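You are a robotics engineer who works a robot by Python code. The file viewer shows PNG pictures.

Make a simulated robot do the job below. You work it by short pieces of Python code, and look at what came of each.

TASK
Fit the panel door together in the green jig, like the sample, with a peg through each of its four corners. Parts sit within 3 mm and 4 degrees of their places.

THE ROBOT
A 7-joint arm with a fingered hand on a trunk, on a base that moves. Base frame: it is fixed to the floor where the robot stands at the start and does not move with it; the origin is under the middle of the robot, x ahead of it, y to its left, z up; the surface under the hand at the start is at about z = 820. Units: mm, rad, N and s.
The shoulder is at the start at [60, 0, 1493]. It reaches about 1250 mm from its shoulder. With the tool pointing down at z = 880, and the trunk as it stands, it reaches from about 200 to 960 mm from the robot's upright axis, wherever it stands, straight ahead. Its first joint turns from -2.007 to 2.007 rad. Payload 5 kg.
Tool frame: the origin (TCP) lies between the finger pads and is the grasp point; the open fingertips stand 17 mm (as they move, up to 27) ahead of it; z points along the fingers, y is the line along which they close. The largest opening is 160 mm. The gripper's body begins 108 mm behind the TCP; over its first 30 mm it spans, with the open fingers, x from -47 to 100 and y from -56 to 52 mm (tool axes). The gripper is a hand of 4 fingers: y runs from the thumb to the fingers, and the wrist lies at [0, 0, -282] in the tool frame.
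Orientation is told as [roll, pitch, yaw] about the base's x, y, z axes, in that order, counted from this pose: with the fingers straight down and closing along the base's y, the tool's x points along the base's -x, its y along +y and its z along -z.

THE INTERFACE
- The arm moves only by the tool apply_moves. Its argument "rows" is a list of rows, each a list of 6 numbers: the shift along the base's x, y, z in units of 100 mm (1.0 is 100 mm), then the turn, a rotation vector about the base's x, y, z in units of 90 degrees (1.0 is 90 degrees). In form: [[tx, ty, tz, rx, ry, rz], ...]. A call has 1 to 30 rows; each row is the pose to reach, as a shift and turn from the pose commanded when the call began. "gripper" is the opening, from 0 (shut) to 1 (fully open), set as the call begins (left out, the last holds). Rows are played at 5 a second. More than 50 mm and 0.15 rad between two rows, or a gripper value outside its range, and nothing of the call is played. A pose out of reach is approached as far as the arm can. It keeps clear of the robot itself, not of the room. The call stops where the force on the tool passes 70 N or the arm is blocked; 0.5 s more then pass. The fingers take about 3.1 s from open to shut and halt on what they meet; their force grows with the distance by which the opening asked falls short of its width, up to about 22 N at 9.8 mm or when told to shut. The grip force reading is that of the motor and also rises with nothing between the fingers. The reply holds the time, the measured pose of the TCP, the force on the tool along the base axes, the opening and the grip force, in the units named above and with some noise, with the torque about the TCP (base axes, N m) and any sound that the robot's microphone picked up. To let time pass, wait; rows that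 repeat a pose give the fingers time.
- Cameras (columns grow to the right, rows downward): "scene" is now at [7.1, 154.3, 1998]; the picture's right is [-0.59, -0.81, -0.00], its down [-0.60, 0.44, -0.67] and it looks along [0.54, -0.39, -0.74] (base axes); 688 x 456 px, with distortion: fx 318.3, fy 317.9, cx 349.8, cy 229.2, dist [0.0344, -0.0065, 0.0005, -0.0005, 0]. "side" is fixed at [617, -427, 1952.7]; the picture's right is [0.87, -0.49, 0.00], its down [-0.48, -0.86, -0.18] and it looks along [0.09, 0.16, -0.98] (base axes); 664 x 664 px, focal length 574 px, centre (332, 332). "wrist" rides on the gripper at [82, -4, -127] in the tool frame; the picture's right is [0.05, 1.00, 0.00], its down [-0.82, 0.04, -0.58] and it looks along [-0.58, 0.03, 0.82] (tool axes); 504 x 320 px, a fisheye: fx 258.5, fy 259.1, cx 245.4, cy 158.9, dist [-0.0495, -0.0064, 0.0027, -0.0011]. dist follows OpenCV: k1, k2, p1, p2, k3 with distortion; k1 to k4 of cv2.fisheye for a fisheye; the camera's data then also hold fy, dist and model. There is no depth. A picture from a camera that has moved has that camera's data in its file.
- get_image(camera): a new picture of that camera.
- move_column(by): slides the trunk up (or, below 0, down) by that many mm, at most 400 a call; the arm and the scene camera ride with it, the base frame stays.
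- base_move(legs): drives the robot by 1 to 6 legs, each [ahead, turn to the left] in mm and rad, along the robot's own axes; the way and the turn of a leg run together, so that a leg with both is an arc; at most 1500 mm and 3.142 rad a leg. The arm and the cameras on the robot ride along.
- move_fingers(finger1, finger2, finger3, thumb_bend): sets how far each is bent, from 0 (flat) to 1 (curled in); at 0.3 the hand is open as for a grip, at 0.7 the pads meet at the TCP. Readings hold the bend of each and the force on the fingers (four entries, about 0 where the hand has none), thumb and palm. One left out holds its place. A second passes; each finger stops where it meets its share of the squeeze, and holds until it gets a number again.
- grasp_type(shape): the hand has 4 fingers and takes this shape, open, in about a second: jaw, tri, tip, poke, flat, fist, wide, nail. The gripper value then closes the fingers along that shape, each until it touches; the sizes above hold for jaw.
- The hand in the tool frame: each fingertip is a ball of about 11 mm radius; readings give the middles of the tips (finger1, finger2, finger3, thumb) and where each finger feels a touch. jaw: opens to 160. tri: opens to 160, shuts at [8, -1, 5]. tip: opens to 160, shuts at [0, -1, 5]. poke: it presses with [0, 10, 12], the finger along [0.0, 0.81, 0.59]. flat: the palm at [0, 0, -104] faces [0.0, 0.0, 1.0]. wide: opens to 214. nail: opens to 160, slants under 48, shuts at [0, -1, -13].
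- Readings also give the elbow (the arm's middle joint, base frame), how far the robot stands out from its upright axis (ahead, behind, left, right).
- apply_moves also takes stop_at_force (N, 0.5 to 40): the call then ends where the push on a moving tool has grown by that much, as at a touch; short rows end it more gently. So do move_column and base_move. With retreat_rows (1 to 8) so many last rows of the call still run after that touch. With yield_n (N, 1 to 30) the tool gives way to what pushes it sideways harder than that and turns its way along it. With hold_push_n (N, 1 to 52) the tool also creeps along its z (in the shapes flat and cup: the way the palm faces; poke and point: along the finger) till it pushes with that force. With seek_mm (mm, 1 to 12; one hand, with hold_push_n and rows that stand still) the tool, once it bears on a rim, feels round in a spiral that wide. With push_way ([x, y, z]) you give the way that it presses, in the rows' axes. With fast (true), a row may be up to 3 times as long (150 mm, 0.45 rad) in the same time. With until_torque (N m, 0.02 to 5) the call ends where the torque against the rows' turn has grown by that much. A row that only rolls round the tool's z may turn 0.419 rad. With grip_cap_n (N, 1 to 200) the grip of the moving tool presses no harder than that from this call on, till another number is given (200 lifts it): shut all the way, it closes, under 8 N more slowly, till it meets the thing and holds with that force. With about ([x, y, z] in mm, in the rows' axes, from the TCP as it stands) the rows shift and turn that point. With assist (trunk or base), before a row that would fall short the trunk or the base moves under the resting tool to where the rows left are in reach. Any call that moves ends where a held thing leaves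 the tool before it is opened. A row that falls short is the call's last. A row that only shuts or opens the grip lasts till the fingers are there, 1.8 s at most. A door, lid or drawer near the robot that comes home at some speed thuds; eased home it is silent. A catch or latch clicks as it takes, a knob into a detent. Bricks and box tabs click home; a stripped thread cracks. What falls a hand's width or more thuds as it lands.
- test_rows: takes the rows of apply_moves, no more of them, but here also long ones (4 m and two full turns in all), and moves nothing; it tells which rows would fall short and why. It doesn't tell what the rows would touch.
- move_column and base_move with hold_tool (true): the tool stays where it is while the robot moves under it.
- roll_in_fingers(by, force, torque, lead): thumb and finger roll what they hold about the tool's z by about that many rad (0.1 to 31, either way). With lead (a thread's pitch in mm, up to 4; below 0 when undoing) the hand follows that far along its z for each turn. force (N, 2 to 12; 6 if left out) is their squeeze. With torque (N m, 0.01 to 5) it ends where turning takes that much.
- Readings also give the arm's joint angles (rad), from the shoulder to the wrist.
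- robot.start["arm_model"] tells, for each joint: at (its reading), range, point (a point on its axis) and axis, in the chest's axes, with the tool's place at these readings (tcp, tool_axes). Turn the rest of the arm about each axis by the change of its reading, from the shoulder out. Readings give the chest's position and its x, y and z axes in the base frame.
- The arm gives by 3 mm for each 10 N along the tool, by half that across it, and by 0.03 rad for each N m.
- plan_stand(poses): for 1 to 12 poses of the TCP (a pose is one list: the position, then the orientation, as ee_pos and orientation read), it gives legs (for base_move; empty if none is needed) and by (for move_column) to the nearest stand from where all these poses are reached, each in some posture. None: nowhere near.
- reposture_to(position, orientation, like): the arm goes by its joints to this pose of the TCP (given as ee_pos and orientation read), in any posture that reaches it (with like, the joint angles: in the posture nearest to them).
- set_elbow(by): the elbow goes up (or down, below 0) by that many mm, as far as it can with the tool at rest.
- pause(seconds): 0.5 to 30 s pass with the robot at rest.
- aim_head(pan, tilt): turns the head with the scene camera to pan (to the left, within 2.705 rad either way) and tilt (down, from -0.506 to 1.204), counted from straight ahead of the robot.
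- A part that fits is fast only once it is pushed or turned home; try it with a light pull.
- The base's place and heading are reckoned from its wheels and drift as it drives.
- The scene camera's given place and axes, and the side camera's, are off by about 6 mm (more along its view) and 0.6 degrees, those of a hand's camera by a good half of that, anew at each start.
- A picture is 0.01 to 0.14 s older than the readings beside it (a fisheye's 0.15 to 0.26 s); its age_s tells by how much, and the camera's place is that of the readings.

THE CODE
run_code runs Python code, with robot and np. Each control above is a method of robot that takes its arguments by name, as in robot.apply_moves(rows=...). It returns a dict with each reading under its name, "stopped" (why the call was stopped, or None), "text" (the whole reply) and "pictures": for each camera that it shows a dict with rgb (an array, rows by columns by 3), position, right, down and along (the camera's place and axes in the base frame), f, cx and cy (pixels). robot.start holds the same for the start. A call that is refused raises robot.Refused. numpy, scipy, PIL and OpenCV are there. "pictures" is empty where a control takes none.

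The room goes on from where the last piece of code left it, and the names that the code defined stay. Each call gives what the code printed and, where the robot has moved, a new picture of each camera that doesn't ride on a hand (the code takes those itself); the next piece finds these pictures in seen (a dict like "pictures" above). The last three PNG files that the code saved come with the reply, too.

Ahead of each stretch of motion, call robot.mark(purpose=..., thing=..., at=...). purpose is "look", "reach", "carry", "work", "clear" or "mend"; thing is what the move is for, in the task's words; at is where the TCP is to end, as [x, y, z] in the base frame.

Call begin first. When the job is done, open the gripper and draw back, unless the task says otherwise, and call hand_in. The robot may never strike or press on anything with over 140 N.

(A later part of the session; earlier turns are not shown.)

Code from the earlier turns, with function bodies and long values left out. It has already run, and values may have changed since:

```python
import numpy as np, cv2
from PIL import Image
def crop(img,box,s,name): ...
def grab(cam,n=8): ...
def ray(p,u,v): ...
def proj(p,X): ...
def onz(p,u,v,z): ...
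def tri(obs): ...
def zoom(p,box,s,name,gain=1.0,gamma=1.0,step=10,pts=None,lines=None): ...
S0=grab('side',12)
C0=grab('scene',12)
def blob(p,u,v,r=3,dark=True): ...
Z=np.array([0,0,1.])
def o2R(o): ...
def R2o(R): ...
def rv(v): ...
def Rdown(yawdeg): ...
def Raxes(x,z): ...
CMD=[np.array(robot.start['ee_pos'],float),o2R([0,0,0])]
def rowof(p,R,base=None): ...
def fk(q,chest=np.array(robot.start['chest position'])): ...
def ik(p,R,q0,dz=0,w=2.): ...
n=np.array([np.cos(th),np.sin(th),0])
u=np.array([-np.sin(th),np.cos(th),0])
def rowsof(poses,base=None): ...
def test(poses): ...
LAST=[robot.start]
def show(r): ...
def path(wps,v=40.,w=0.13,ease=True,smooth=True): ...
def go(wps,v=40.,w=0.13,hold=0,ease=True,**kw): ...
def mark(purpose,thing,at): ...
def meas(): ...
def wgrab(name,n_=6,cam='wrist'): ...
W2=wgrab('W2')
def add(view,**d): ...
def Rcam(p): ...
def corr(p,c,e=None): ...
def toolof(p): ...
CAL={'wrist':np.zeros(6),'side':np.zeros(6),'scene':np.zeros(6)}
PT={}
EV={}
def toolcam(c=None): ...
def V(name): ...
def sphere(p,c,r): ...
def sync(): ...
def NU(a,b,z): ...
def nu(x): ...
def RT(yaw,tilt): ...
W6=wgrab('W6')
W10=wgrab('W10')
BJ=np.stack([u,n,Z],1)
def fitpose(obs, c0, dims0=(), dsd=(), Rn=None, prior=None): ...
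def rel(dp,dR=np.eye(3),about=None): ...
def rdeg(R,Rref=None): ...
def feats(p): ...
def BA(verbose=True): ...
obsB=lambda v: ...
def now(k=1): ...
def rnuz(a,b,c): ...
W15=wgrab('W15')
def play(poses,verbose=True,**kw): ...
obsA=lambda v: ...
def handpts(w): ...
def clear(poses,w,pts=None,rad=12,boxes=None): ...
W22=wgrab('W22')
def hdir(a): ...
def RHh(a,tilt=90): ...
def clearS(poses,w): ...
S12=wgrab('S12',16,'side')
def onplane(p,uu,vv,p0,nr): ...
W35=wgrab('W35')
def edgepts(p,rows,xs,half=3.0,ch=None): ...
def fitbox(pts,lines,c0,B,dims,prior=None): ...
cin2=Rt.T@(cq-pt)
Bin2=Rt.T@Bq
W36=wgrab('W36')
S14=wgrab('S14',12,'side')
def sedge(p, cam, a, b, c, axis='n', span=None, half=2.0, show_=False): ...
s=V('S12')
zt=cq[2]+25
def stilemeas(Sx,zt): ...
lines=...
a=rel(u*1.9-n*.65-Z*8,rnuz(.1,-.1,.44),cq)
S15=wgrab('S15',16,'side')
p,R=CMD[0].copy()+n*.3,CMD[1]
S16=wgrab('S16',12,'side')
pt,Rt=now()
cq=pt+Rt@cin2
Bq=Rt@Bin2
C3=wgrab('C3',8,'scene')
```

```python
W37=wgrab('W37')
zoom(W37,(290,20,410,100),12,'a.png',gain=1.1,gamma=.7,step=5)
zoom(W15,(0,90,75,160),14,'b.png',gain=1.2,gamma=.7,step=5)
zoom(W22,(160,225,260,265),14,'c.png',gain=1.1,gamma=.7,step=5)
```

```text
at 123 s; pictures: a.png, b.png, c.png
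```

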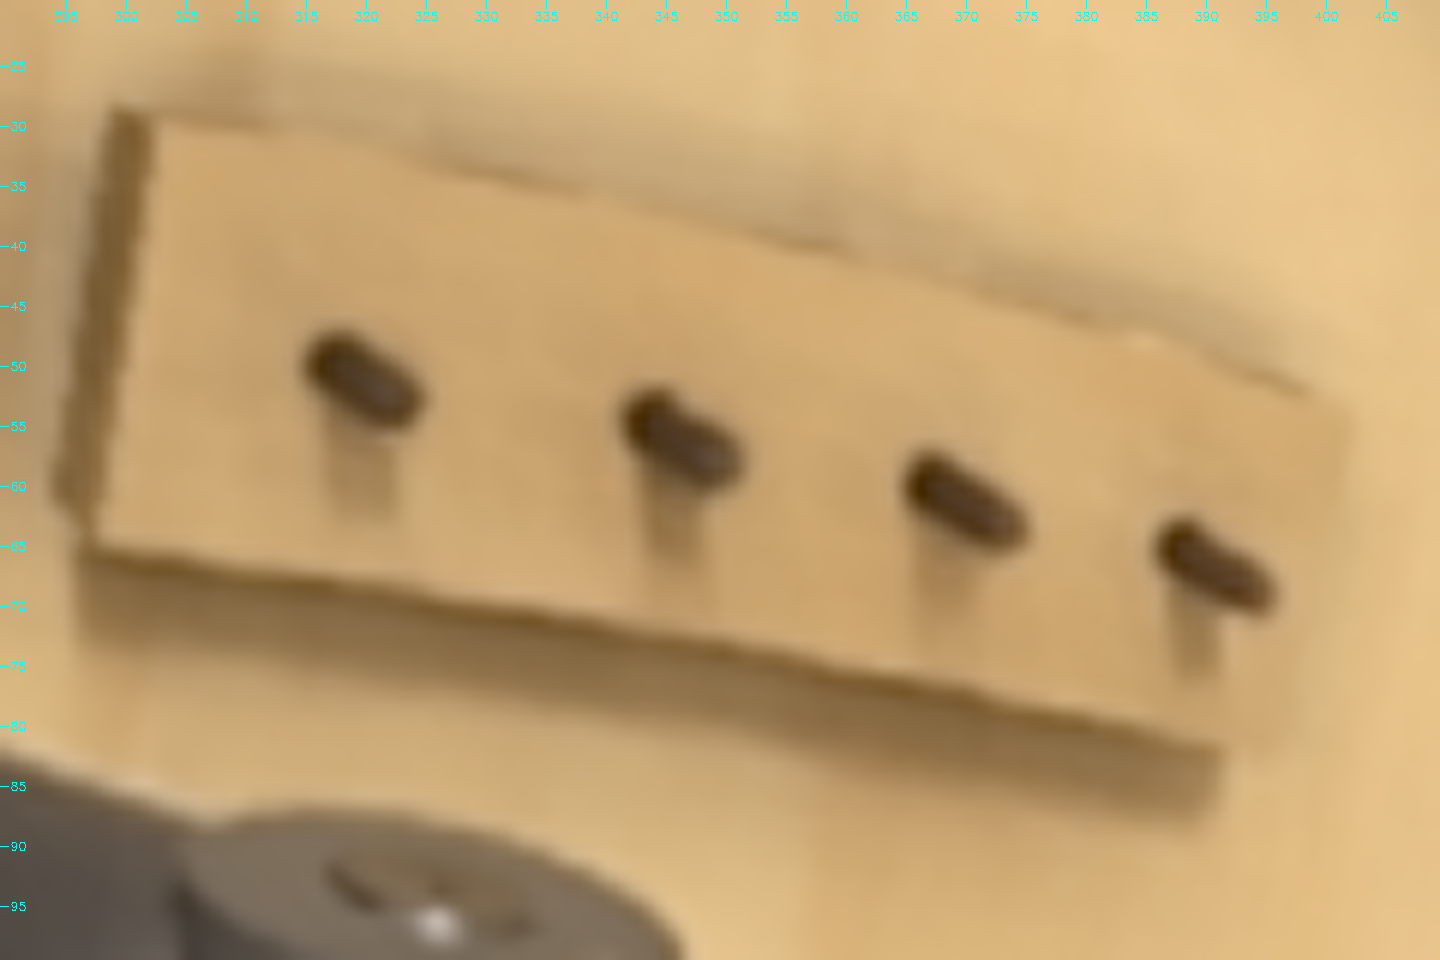

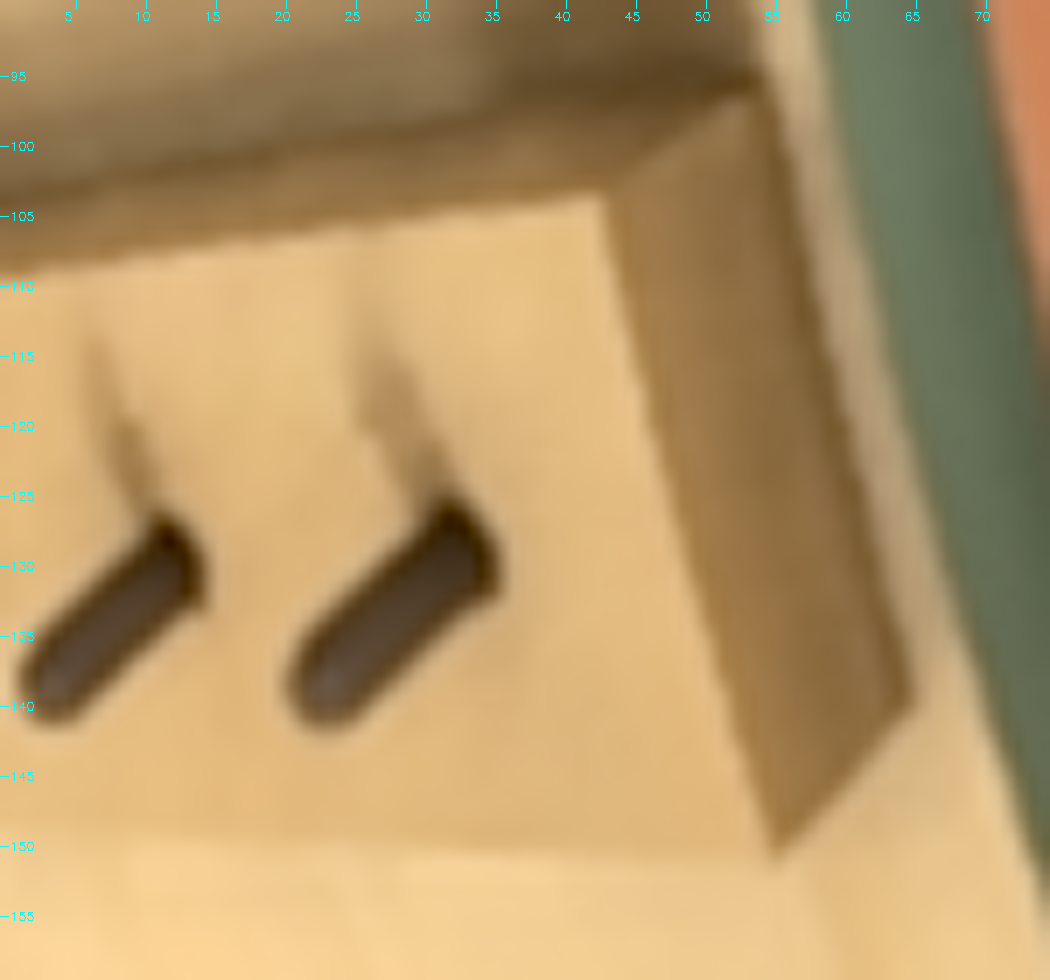

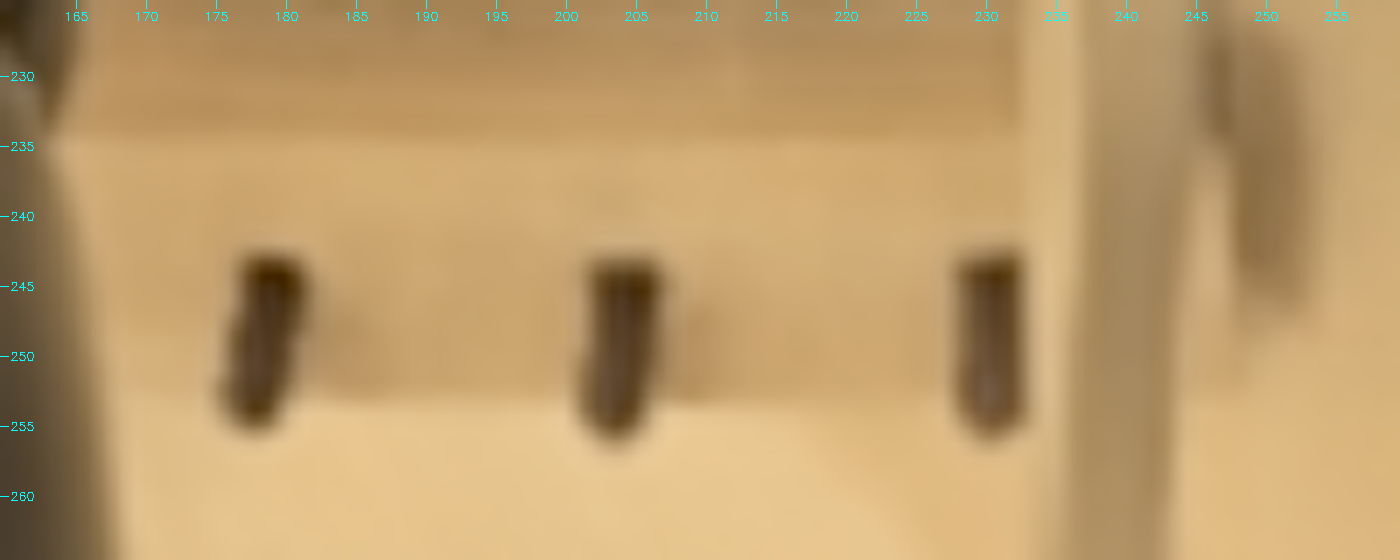

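```python
zoom(W6,(435,135,470,170),24,'a.png',gain=1.6,gamma=.7,step=5)
zoom(C0,(175,235,240,360),9,'b.png',gain=1.6,gamma=.7,step=10)
def patch(p,c,h,s,gain=2,gamma=.8):
    x,y=int(c[0]),int(c[1]);a=cv2.resize(p['f32'][y-h:y+h,x-h:x+h],None,fx=s,fy=s,interpolation=cv2.INTER_CUBIC);return np.clip(255*(np.clip(a*gain,0,255)/255)**gamma,0,255).astype(np.uint8)
Image.fromarray(np.vstack([np.hstack([patch(S0,c,10,20) for c in [(176,81),(312,42),(197,130)]]),np.hstack([patch(S0,(315,95),10,20),patch(W2,(478,137),10,20),patch(W10,(10,150),10,20)])])).save('c.png')
```

```text
at 123 s; pictures: a.png, b.png, c.png
```

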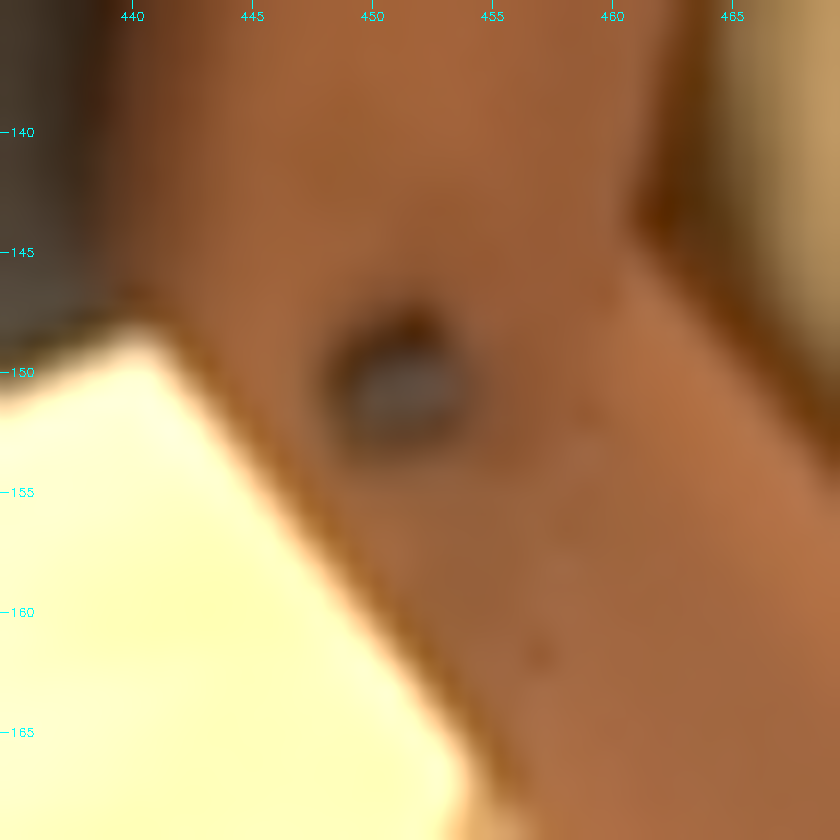

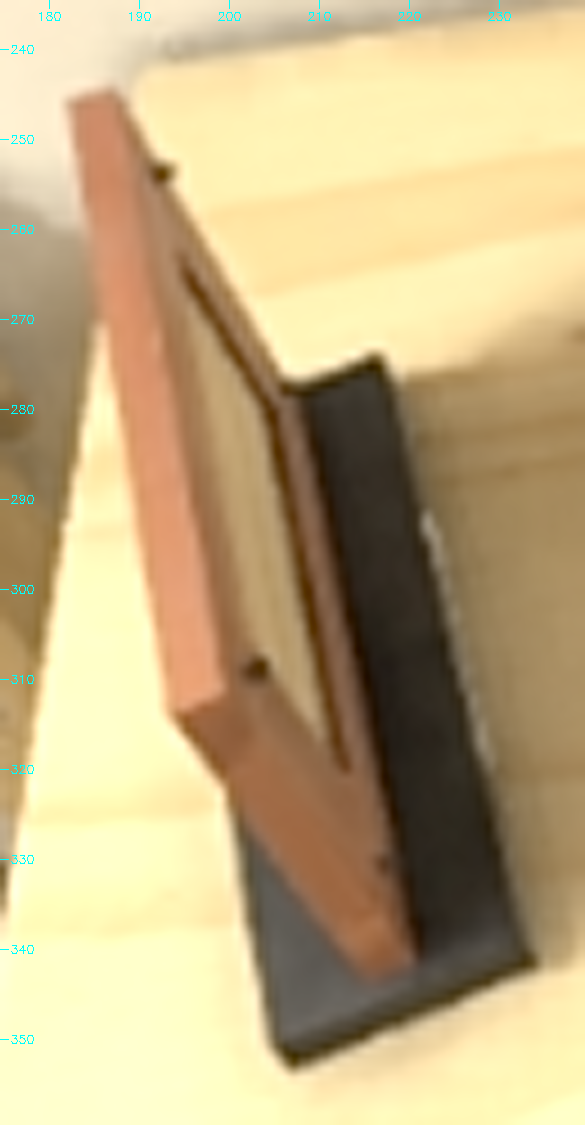

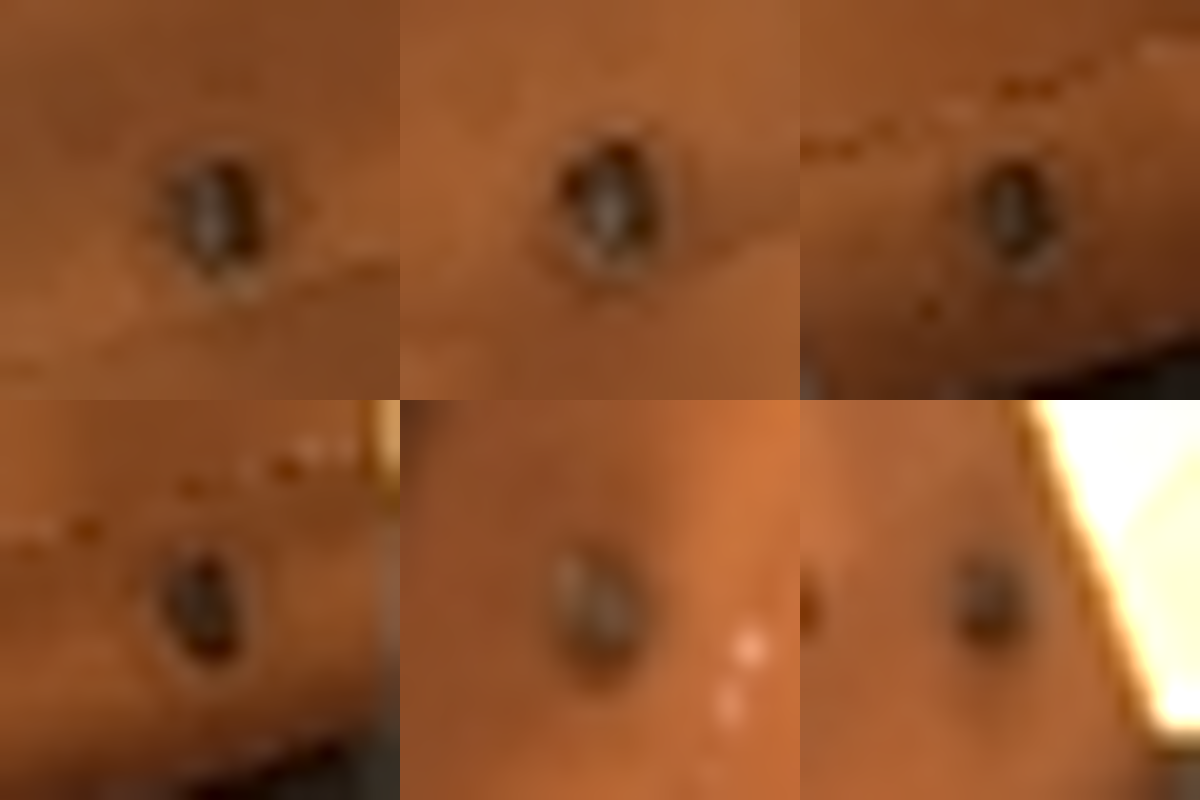

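```python
add('W37',b1=(317.8,50),b2=(344,55),b3=(367.5,60),b4=(388.3,65.3),t1=(322,52.6),t2=(349,57.7),t3=(372.7,63.2),t4=(393.7,68.6),G1=(297.2,65),G2=(302.3,29.3))
add('W15',b1=(32.7,128.7),t1=(22.4,139),b2=(11.8,130),t2=(3.1,138.8),G1=(42.7,103.3),G2=(55.3,151))
add('W22',b2=(179,244),b3=(204,244),b4=(230.3,243.7),t2=(177.8,254.6),t3=(203.3,255),t4=(230.5,254.8))
add('W33',t1=(132,89),t2=(146.6,83.5),t3=(160,78.7),t4=(173,75.7),b1=(132.8,96.3),b2=(147,91.2),b3=(160.5,86.5),b4=(173.4,82.3),hR=(110.3,122.7),G1=(129,102.2),s1=(61.3,107.2))
add('S0',G1=(321,355.8))
BA()
for k in ['b1','t1','b2','t2','b3','t3','b4','t4','G1','G2','hL','hR']: print(k,nu(PT[k]))
w=V('W22');print('dia',np.linalg.norm(PT['b3']-w['position'])*4.7/258.5, np.linalg.norm(PT['b1']-V('W15')['position']))
w=V('W14');print('hole dia',np.linalg.norm(PT['hL']-w['position'])*10.5/258.5)
# the sample's front face and pegs
s0=V('S0');c0=V('C0')
A=tri([(s0,155,72),(c0,199.6,311.7)]);B=tri([(s0,323,23),(c0,187.5,244.5)]);Cc=tri([(s0,188.2,141),(c0,221,341.5)]);print(A,B,Cc)
A,B,Cc=A[0],B[0],Cc[0];ax=(B-A);ax[2]=0;ax/=np.linalg.norm(ax);nr=np.cross(ax,Z);print(ax,nr,np.linalg.norm(B-A))
for nm,o in dict(tl=[(s0,176.8,81.4),(c0,203,308.7)],tr=[(s0,312.1,41.8),(c0,192.3,253.8)],bl=[(s0,197.3,130.2),(V('W3'),466.3,44.7),(V('W2'),477.8,136.8)]).items():
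    x,e=tri(o);print(nm,e,(x-A)@ax,(x-A)@nr,(x-Cc)@nr,x[2]-A[2])
```

```text
C0 rms 0.22 []
S0 rms 0.23 []
S1 rms 0.16 []
W0 rms 0.17 []
W1 rms 0.23 []
W10 rms 0.16 []
W12 rms 0.31 [('Lb', [0.2, -0.8])]
W13 rms 0.32 [('s2', [0.1, -0.7])]
W14 rms 0.56 [('s1', [-0.7, 1.1])]
W15 rms 0.62 [('s1', [0.2, -2.6])]
W18 rms 0.33 [('PRb', [0.8, -0.3])]
W2 rms 0.27 [('s2', [0.3, 1.2])]
W20 rms 0.28 []
W21 rms 0.40 [('s2', [0.0, 1.0])]
W22 rms 0.38 []
W27 rms 0.12 []
W3 rms 0.21 []
W33 rms 0.33 [('t3', [-0.3, 0.8])]
W37 rms 0.30 [('t3', [0.8, 0.3])]
W4 rms 0.27 []
W5 rms 0.61 [('s2', [0.5, -0.7])]
W6 rms 0.37 [('s1', [0.4, -0.9])]
W7 rms 0.35 [('s1', [-0.9, 0.2])]
W8 rms 0.44 [('s1', [-0.1, 0.7])]
{'wrist': array([-0.3, -2. ,  3.5, -5.1,  0.3,  7.5]), 'side': array([ 0.1, -1.9, -2.2,  0.4,  0.3, -7.5]), 'scene': array([  0.1,   1. , -14. ,  -6.2,   8.9,  -9.1])}
sd [0.3 0.3 0.3 1.  0.8 0.7]
b1 [113.6  27.5 842.3]
t1 [113.1  27.8 861.1]
b2 [153.6  26.7 843. ]
t2 [153.4  26.6 861.3]
b3 [193.6  26.  842.5]
t3 [193.2  25.7 861.9]
b4 [233.6  25.  842.6]
t4 [233.3  24.4 861.1]
G1 [ 88.1   2.9 841.6]
G2 [ 89.1  53.1 841.5]
hL [ -8.9 123.  873.9]
hR [  -7.8 -127.2  873.6]
dia 7.202052859623723 273.04353517516483
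hole dia 8.204959032623266
(array([ 651.2,  253.9, 1080.3]), [0.7, 0.7]) (array([ 945.9,  200.6, 1078.4]), [1.1, 1.1]) (array([651. , 254.1, 850.1]), [1.6, 1.6])
[ 1.  -0.2  0. ] [-0.2 -1.   0. ] 299.4877358792982
tl [0.5, 0.5] 28.146669222703064 4.20973406375771 4.382950606347235 -32.77506513513299
tr [0.2, 0.2] 277.64574185830577 3.33893590712419 3.512152449713715 -35.04470024782472
bl [0.3, 0.5, 0.7] 27.270069879886762 2.230310936496115 2.4035274790856396 -195.32904750533737
at 123 s; pictures: none, as the robot has not moved
```

```python
def Rpick(phi,a): return rv(Z*np.radians(phi))@RT(-204,-a)
PEG=[NU(113.4,27.6,862),NU(153.4,26.7,862),NU(193.4,25.8,862),NU(233.4,24.8,862)]
HOLE={'LL':NU(-8.9,123,873.8),'LR':NU(-7.8,-127.2,873.7),'UL':NU(-8.7,123.3,1033.8),'UR':NU(-6.8,-127,1033.8)}
p,R=CMD[0].copy(),CMD[1]
def T_(wps,v=70,w=.3):
    ps=path(wps,v=v,w=w,ease=False,smooth=False)
    if len(ps)>30: ps=[ps[int(round(i))] for i in np.linspace(0,len(ps)-1,30)]
    return test(ps)
for phi in (-45,-20,0,30,60):
    print('phi',phi)
    T_([(p+Z*70,R),(NU(120,10,1110),Rpick(phi/2+40,12)),(PEG[0]+Z*90,Rpick(phi,30)),(PEG[0],Rpick(phi,30))])
for ph,k in [(-45,0),(-45,1),(45,0),(45,1),(60,1),(90,2),(90,3)]:
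    q,e=ik(PEG[k],Rpick(ph,30),np.array([.4,1.3,0,1,0,1,1.5]));print(ph,k,np.round(q,2).tolist(),round(e,1),nu(fk(q)[2][5]))
for hk,tau in [('LL',60),('LR',60),('UL',60),('UR',60),('UL',75),('UR',75)]:
    q,e=ik(HOLE[hk]-n*40,RT(-204,tau),np.array([.4,1.3,0,2,0,-1.3,1.5]));print(hk,tau,np.round(q,2).tolist(),round(e,1),nu(fk(q)[2][5]))
```

```text
phi -45
would fall short: row 4, 5, 6, 7, 8, 9, 10, 11 (row 4: joint 7 at its end (1 is at the shoulder); short by 7.0 mm and 0.07 rad; another posture of the arm reaches the last pose; with assist the robot looks for a place from which the rows are in reach)
phi -20
would fall short: row 4, 5, 6, 7, 8, 9, 10 (row 4: joint 7 at its end (1 is at the shoulder); short by 6.0 mm and 0.052 rad; another posture of the arm reaches the last pose; with assist the robot looks for a place from which the rows are in reach)
phi 0
would fall short: row 4, 5, 6, 7, 8 (row 4: joint 7 at its end (1 is at the shoulder); short by 23.0 mm and 0.175 rad; another posture of the arm reaches the last pose; with assist the robot looks for a place from which the rows are in reach)
phi 30
would fall short: row 4, 5, 6, 7 (row 4: joint 7 at its end (1 is at the shoulder); short by 34.0 mm and 0.175 rad; another posture of the arm reaches the last pose; with assist the robot looks for a place from which the rows are in reach)
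phi 60
would fall short: row 5, 6, 7 (row 5: joint 7 at its end (1 is at the shoulder); short by 48.0 mm and 0.105 rad; another posture of the arm reaches the last pose; with assist the robot looks for a place from which the rows are in reach)
-45 0 [0.53, 1.56, 0.04, 0.96, 0.32, 1.07, 2.03] 0.0 [ 212.9  -72.  1106. ]
-45 1 [0.53, 1.65, 0.06, 0.73, 0.29, 1.2, 2.09] 0.0 [ 252.9  -72.9 1106. ]
45 0 [0.24, 1.57, -0.06, 0.93, -0.27, 1.1, 1.13] 0.0 [ 213.   127.1 1106. ]
45 1 [0.25, 1.67, -0.07, 0.68, -0.24, 1.23, 1.08] 0.0 [ 252.9  126.2 1106. ]
60 1 [0.21, 1.6, -0.08, 0.85, -0.35, 1.08, 0.95] 0.0 [ 223.8  148.6 1106. ]
90 2 [0.16, 1.55, -0.1, 0.99, -0.57, 0.83, 0.68] 0.0 [ 193.4  166.6 1106. ]
90 3 [0.18, 1.63, -0.11, 0.77, -0.51, 0.93, 0.58] 0.0 [ 233.4  165.6 1106. ]
LL 60 [0.28, 1.61, 0.17, 2.05, 0.2, -1.58, 1.49] 0.0 [-292.9  123.  1014.6]
LR 60 [0.6, 1.6, -0.15, 2.04, -0.23, -1.57, 1.62] 0.0 [-291.8 -127.2 1014.5]
UL 60 [0.27, 1.28, 0.19, 2.35, 0.27, -1.56, 1.5] 0.0 [-292.7  123.3 1174.6]
UR 60 [0.61, 1.27, -0.17, 2.34, -0.29, -1.54, 1.6] 0.0 [-290.8 -127.  1174.6]
UL 75 [0.27, 1.45, 0.19, 2.27, 0.22, -1.91, 1.5] 0.0 [-320.8  123.3 1106.7]
UR 75 [0.62, 1.44, -0.17, 2.26, -0.27, -1.9, 1.6] 0.0 [-318.9 -127.  1106.7]
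at 123 s; pictures: scene, side
```

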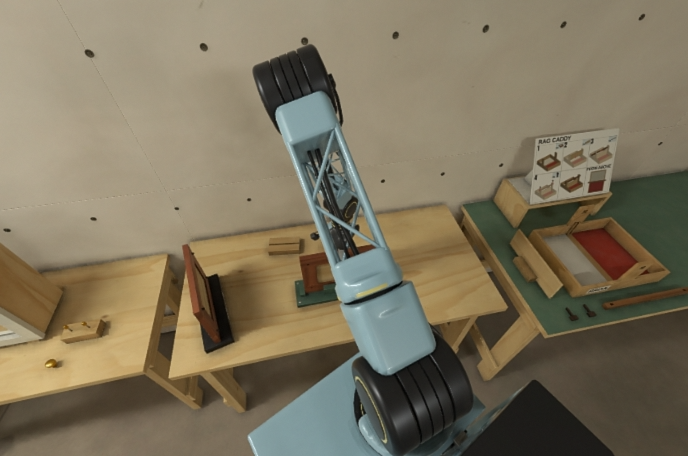

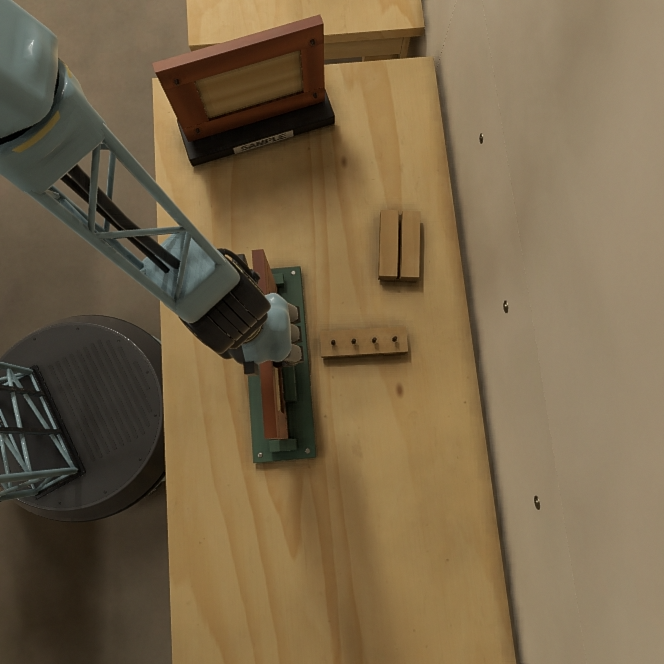

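```python
CMD[0],CMD[1]=now();p,R=CMD[0].copy(),CMD[1]
mark('clear','top stile',p+Z*100)
r=play([(p,R)]*2+[(p+Z*d,R) for d in (6,22,50,80,100)],gripper=0.33)
Rk=Rpick(50,30);pk=PEG[0]+Z*255+n*35
q,e=ik(pk,Rk,np.array([.24,1.2,0,1.4,-.3,1.0,1.1]));print(np.round(q,2).tolist(),e)
mark('reach','peg',PEG[0])
r=robot.reposture_to(position=[float(x) for x in pk],orientation=[float(x) for x in R2o(Rk)],like=[float(x) for x in q]);LAST[0]=r;show(r)
r=robot.grasp_type(shape='tip');LAST[0]=r;show(r);print(r['fingertips'],r['bend'])
CMD[0],CMD[1]=now();print(nu(CMD[0]),rdeg(CMD[1],Rk))
W38=wgrab('W38');zoom(W38,(0,0,504,320),3,'a.png',step=20,gain=1.1,gamma=1)
S17=wgrab('S17',8,'side');zoom(S17,(230,150,480,470),4,'b.png',step=20,gain=1.5,gamma=.9)
```

```text
t 125.7 stop None pos [599.4, -242.5, 1148.6] ori [0.067, 0.009, -1.977] F [-0.3, -0.1, 0.5] T [0.02, 0.01, 0.0] w 52.2 gf 0.0
  q [0.016, 0.782, -0.506, 2.044, -2.255, -0.466, 2.353] ff [0.0, 0.0, 0.0, 0.0, 0.1, 0.1] chest [1.0, 0.1, 1488.7]
   ["joints allow a turn about the tool's z of: [0.873, -5.76]"]
[0.24, 1.16, -0.03, 1.17, -0.33, 1.23, 1.03] 0.010102409044215919
t 130.3 stop None pos [744.1, -276.3, 1116.6] ori [0.002, -0.529, -2.689] F [0.0, 0.1, -1.0] T [0.02, 0.01, 0.0] w 52.2 gf 0.1
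  q [0.241, 1.164, -0.03, 1.168, -0.328, 1.239, 1.035] ff [0.0, 0.0, 0.0, 0.0, 0.1, 0.0] chest [1.2, 0.1, 1488.8]
t 131.2 stop None pos [743.8, -276.7, 1116.9] ori [0.002, -0.526, -2.688] F [0.5, -0.5, 0.3] T [-0.02, -0.03, 0.01] w 159.5 gf 0.0
  q [0.241, 1.164, -0.03, 1.168, -0.328, 1.239, 1.035] ff [0.0, 0.0, 0.1, 0.1, 0.1, 0.0] chest [1.0, 0.1, 1488.8]
[[29.9, 121.2, -10.9], [0.7, 89.5, 6.9], [-30.4, 119.3, -11.2], [-0.2, -87.6, 5.6]] [0.05, 0.31, 0.07, 0.31]
[ 148.    28.5 1116.6] [-0.3, 0.01, 0.04]
at 131 s; pictures: scene, side, a.png, b.png
```

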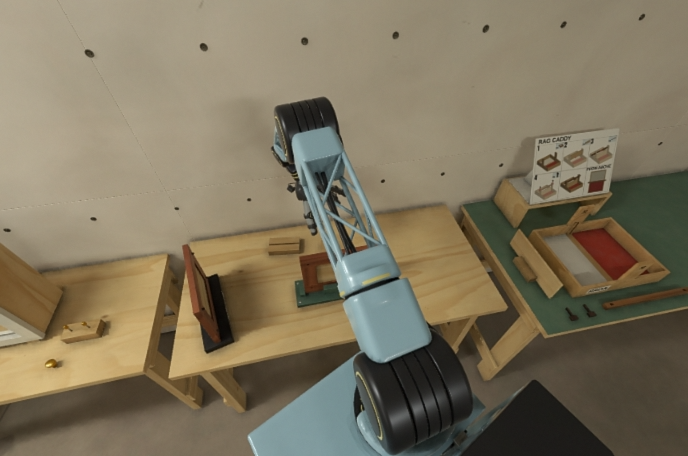

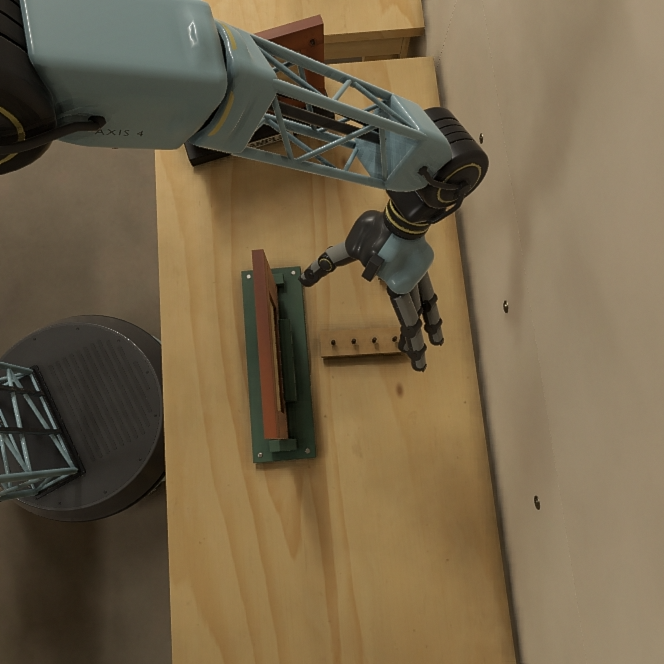

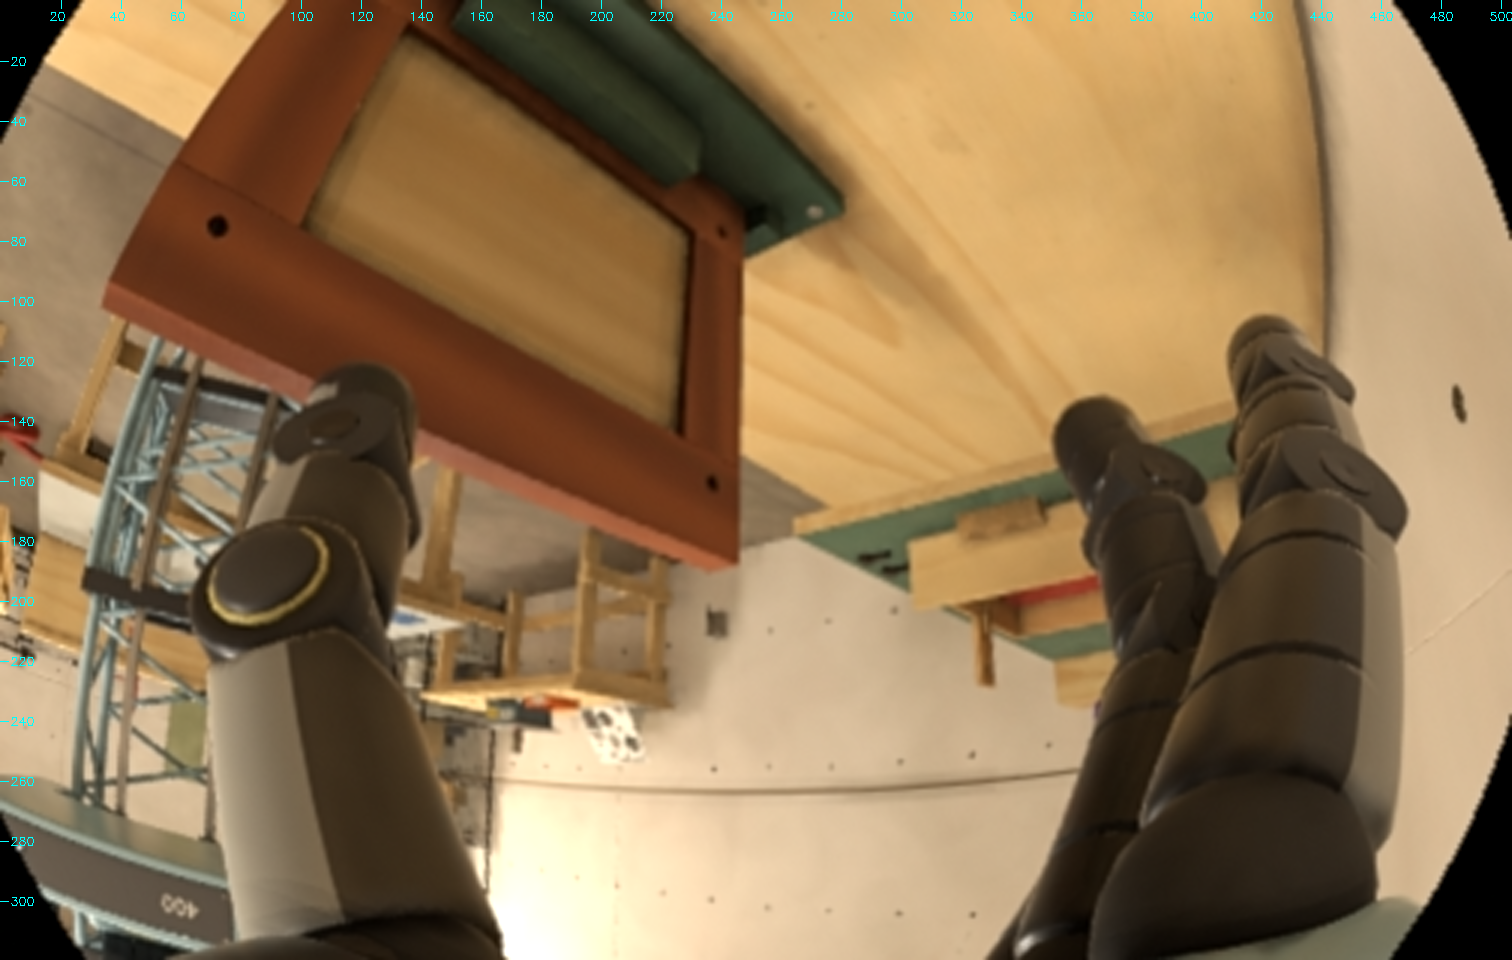

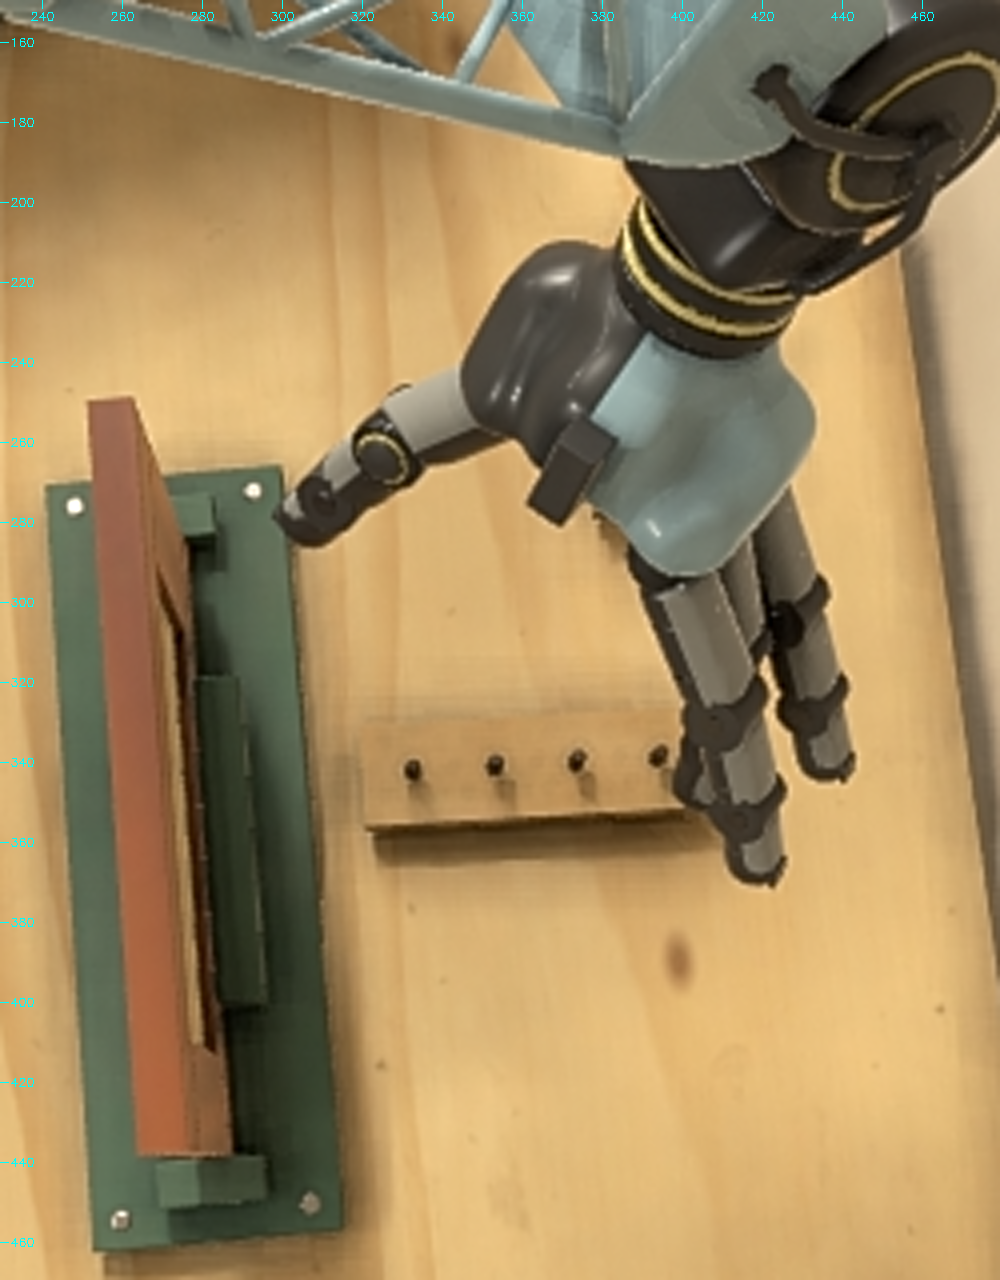

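```python
add('W38',s4=blob(W38,271.3,70.3,5,False),uLb=blob(W38,72.5,75,6),uRb=blob(W38,237.3,160.3,4))
AL=28;Rk=Rpick(50,AL)
def pickpose(k,Rk,zb=856.5,mid=np.array([0,-1.0,5.3])):
    c=PEG[k].copy();c[2]=zb;return c-Rk@mid
g=pickpose(0,Rk)
test([(g+Z*25,Rk),(g,Rk),(g+Z*60,Rk),(NU(110,90,1130),Rpick(30,15)),(NU(0,123,1150),RT(-204,15)),(NU(-80,123,1090),RT(-204,50)),(NU(-70,123,900),RT(-204,62)),(NU(-30,123,876),RT(-204,62))])
r=go([(g+Z*25,Rk)],v=22,hold=2,gripper=0.13)
print(r['fingertips'],r['bend'])
W39=wgrab('W39');zoom(W39,(130,40,370,220),6,'a.png',step=10,gain=1.2,gamma=.85,pts=proj(V('W39'),[PEG[0],PEG[0]-Z*20,PEG[1],PEG[1]-Z*20]))
```

```text
every row is in reach
t 134.6 stop None pos [713.0, -262.9, 888.8] ori [-0.005, -0.49, -2.691] F [-0.7, 0.6, 0.3] T [-0.03, 0.0, -0.01] w 21.7 gf 0.0
  q [0.232, 1.484, -0.056, 1.049, -0.295, 1.016, 1.082] ff [0.0, 0.0, 0.1, 0.0, 0.0, 0.0] chest [1.0, 0.1, 1488.8]
   ['mean force: [0.06, -0.17, -0.7]', "joints allow a turn about the tool's z of: [2.443, -4.363]"]
[[29.8, 123.6, -13.5], [-0.3, 19.4, 6.1], [-30.0, 123.7, -14.6], [0.3, -25.8, 4.4]] [0.02, 0.66, 0.02, 0.64]
at 135 s; pictures: scene, side, a.png
```

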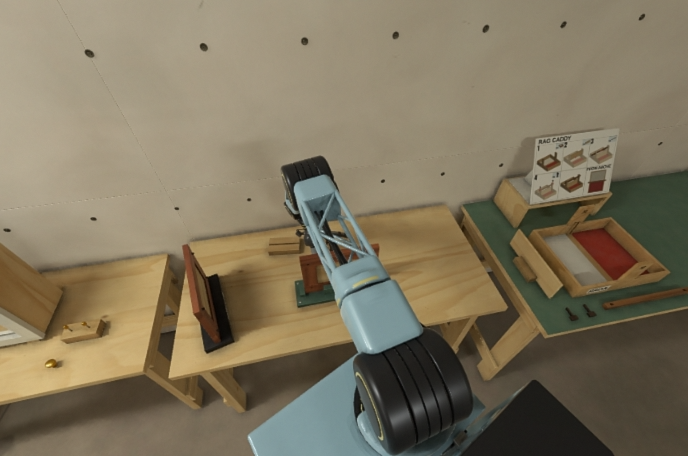

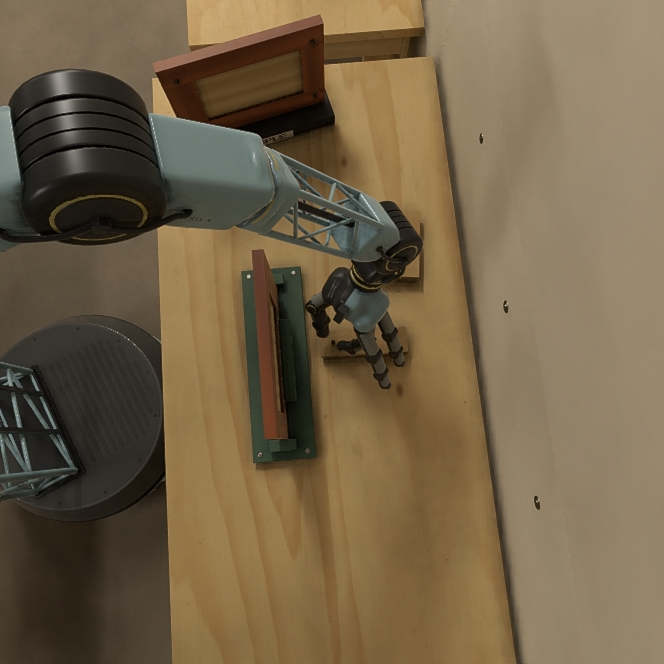

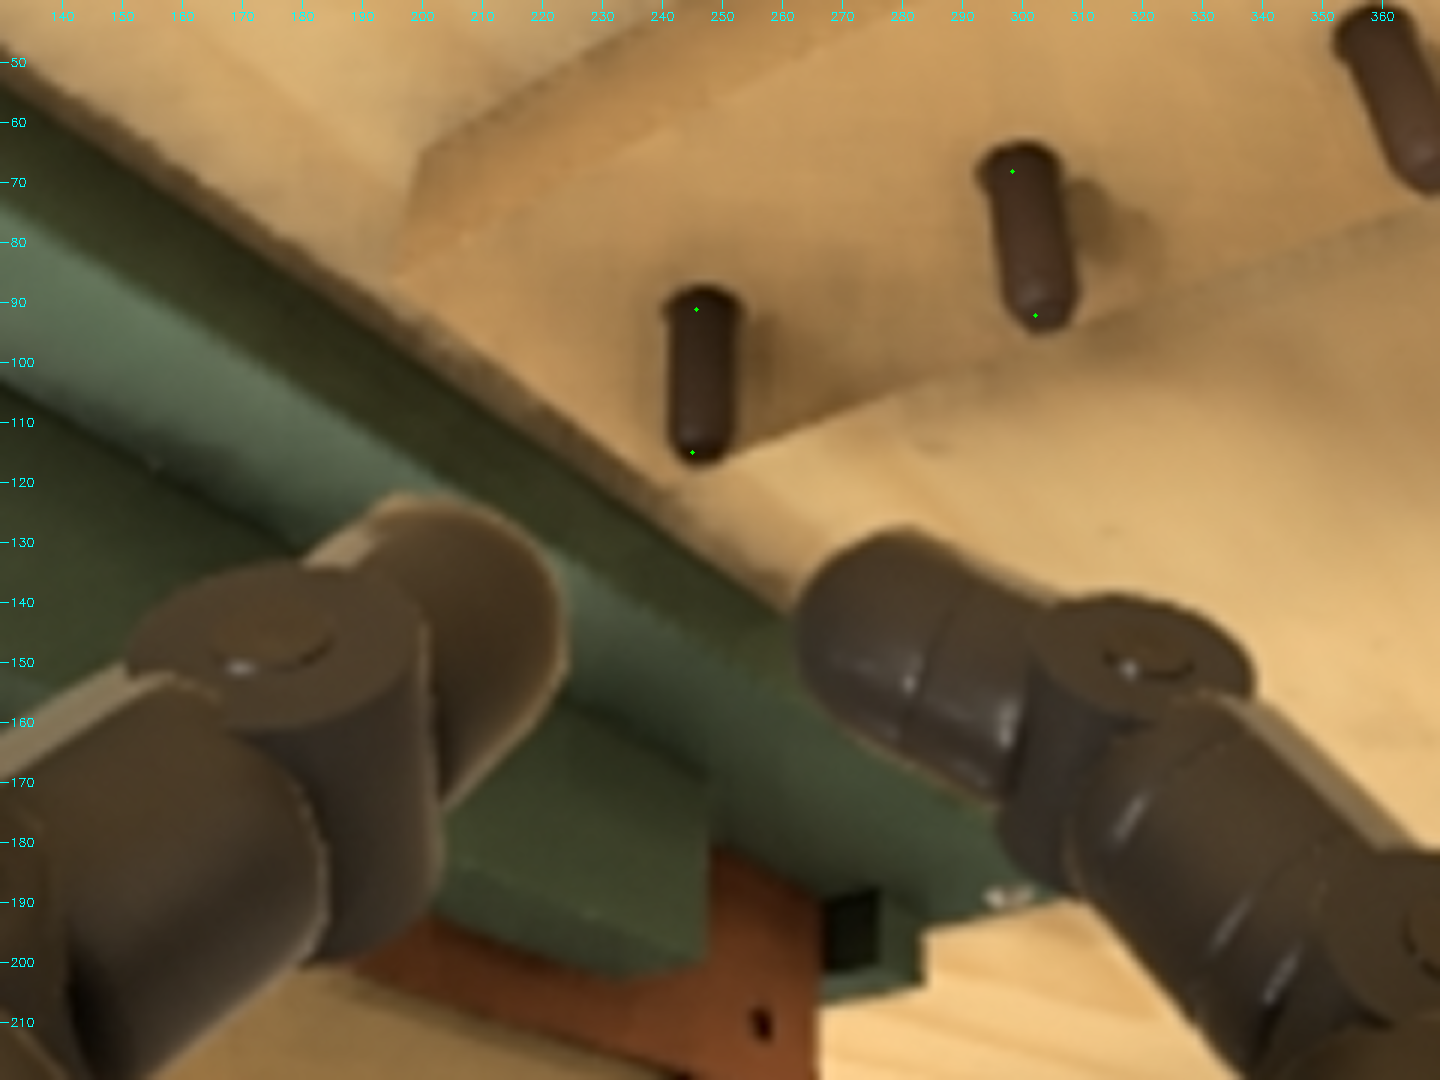

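```python
add('W39',b1=(247,91.5),t1=(246.3,114.8),b2=(299.5,68),t2=(303.5,92.6),b3=(358.3,45.5),t3=(367,69),s4=(297.8,189))
BA(False)
for k in ['b1','t1','b2','t2','b3','t3','b4','t4','hL','hR']: print(k,nu(PT[k]))
print(CAL['wrist'],EV['W39'])
for k in range(4): PEG[k]=np.r_[(PT['b%d'%(k+1)][:2]*.3+PT['t%d'%(k+1)][:2]*.7),862]
MID=np.array([0,-1.7,5.3])
g=pickpose(0,Rk,856.5,MID)
pt,Rt=now();e_=CMD[0]-pt;eR=CMD[1]@Rt.T;print(e_)
r=play([(g+e_+Z*d,eR@Rk) for d in (19,11,4,1,0,0,0)],verbose=False)
pt,Rt=now();print(Rt.T@(np.r_[PEG[0][:2],856.5]-pt),nu(pt+Rt@MID)-nu(PEG[0]),r['finger forces'])
W40=wgrab('W40');zoom(W40,(190,80,310,190),10,'a.png',step=10,gain=1.3,gamma=.8)
```

```text
b1 [113.6  27.3 842.3]
t1 [113.1  27.2 861.6]
b2 [153.7  26.8 842.6]
t2 [153.3  26.1 861.9]
b3 [193.5  25.9 842.5]
t3 [192.8  25.4 861.8]
b4 [233.5  24.8 842.6]
t4 [233.2  24.2 861.1]
hL [ -8.8 123.1 873.8]
hR [  -7.7 -127.1  873.5]
[-0.5 -2.2  3.6 -5.6  0.1  7.8] [-0.2  0.3  0.1 -0.1  0.3 -0.4]
[ 0.9  0.2 -2.1]
[-1.8 -2.1  6.2] [ 1.6  1.3 -5.6] [0.0, 0.0, 0.0, 0.1, 6.2, 0.1]
at 136 s; pictures: scene, side, a.png
```

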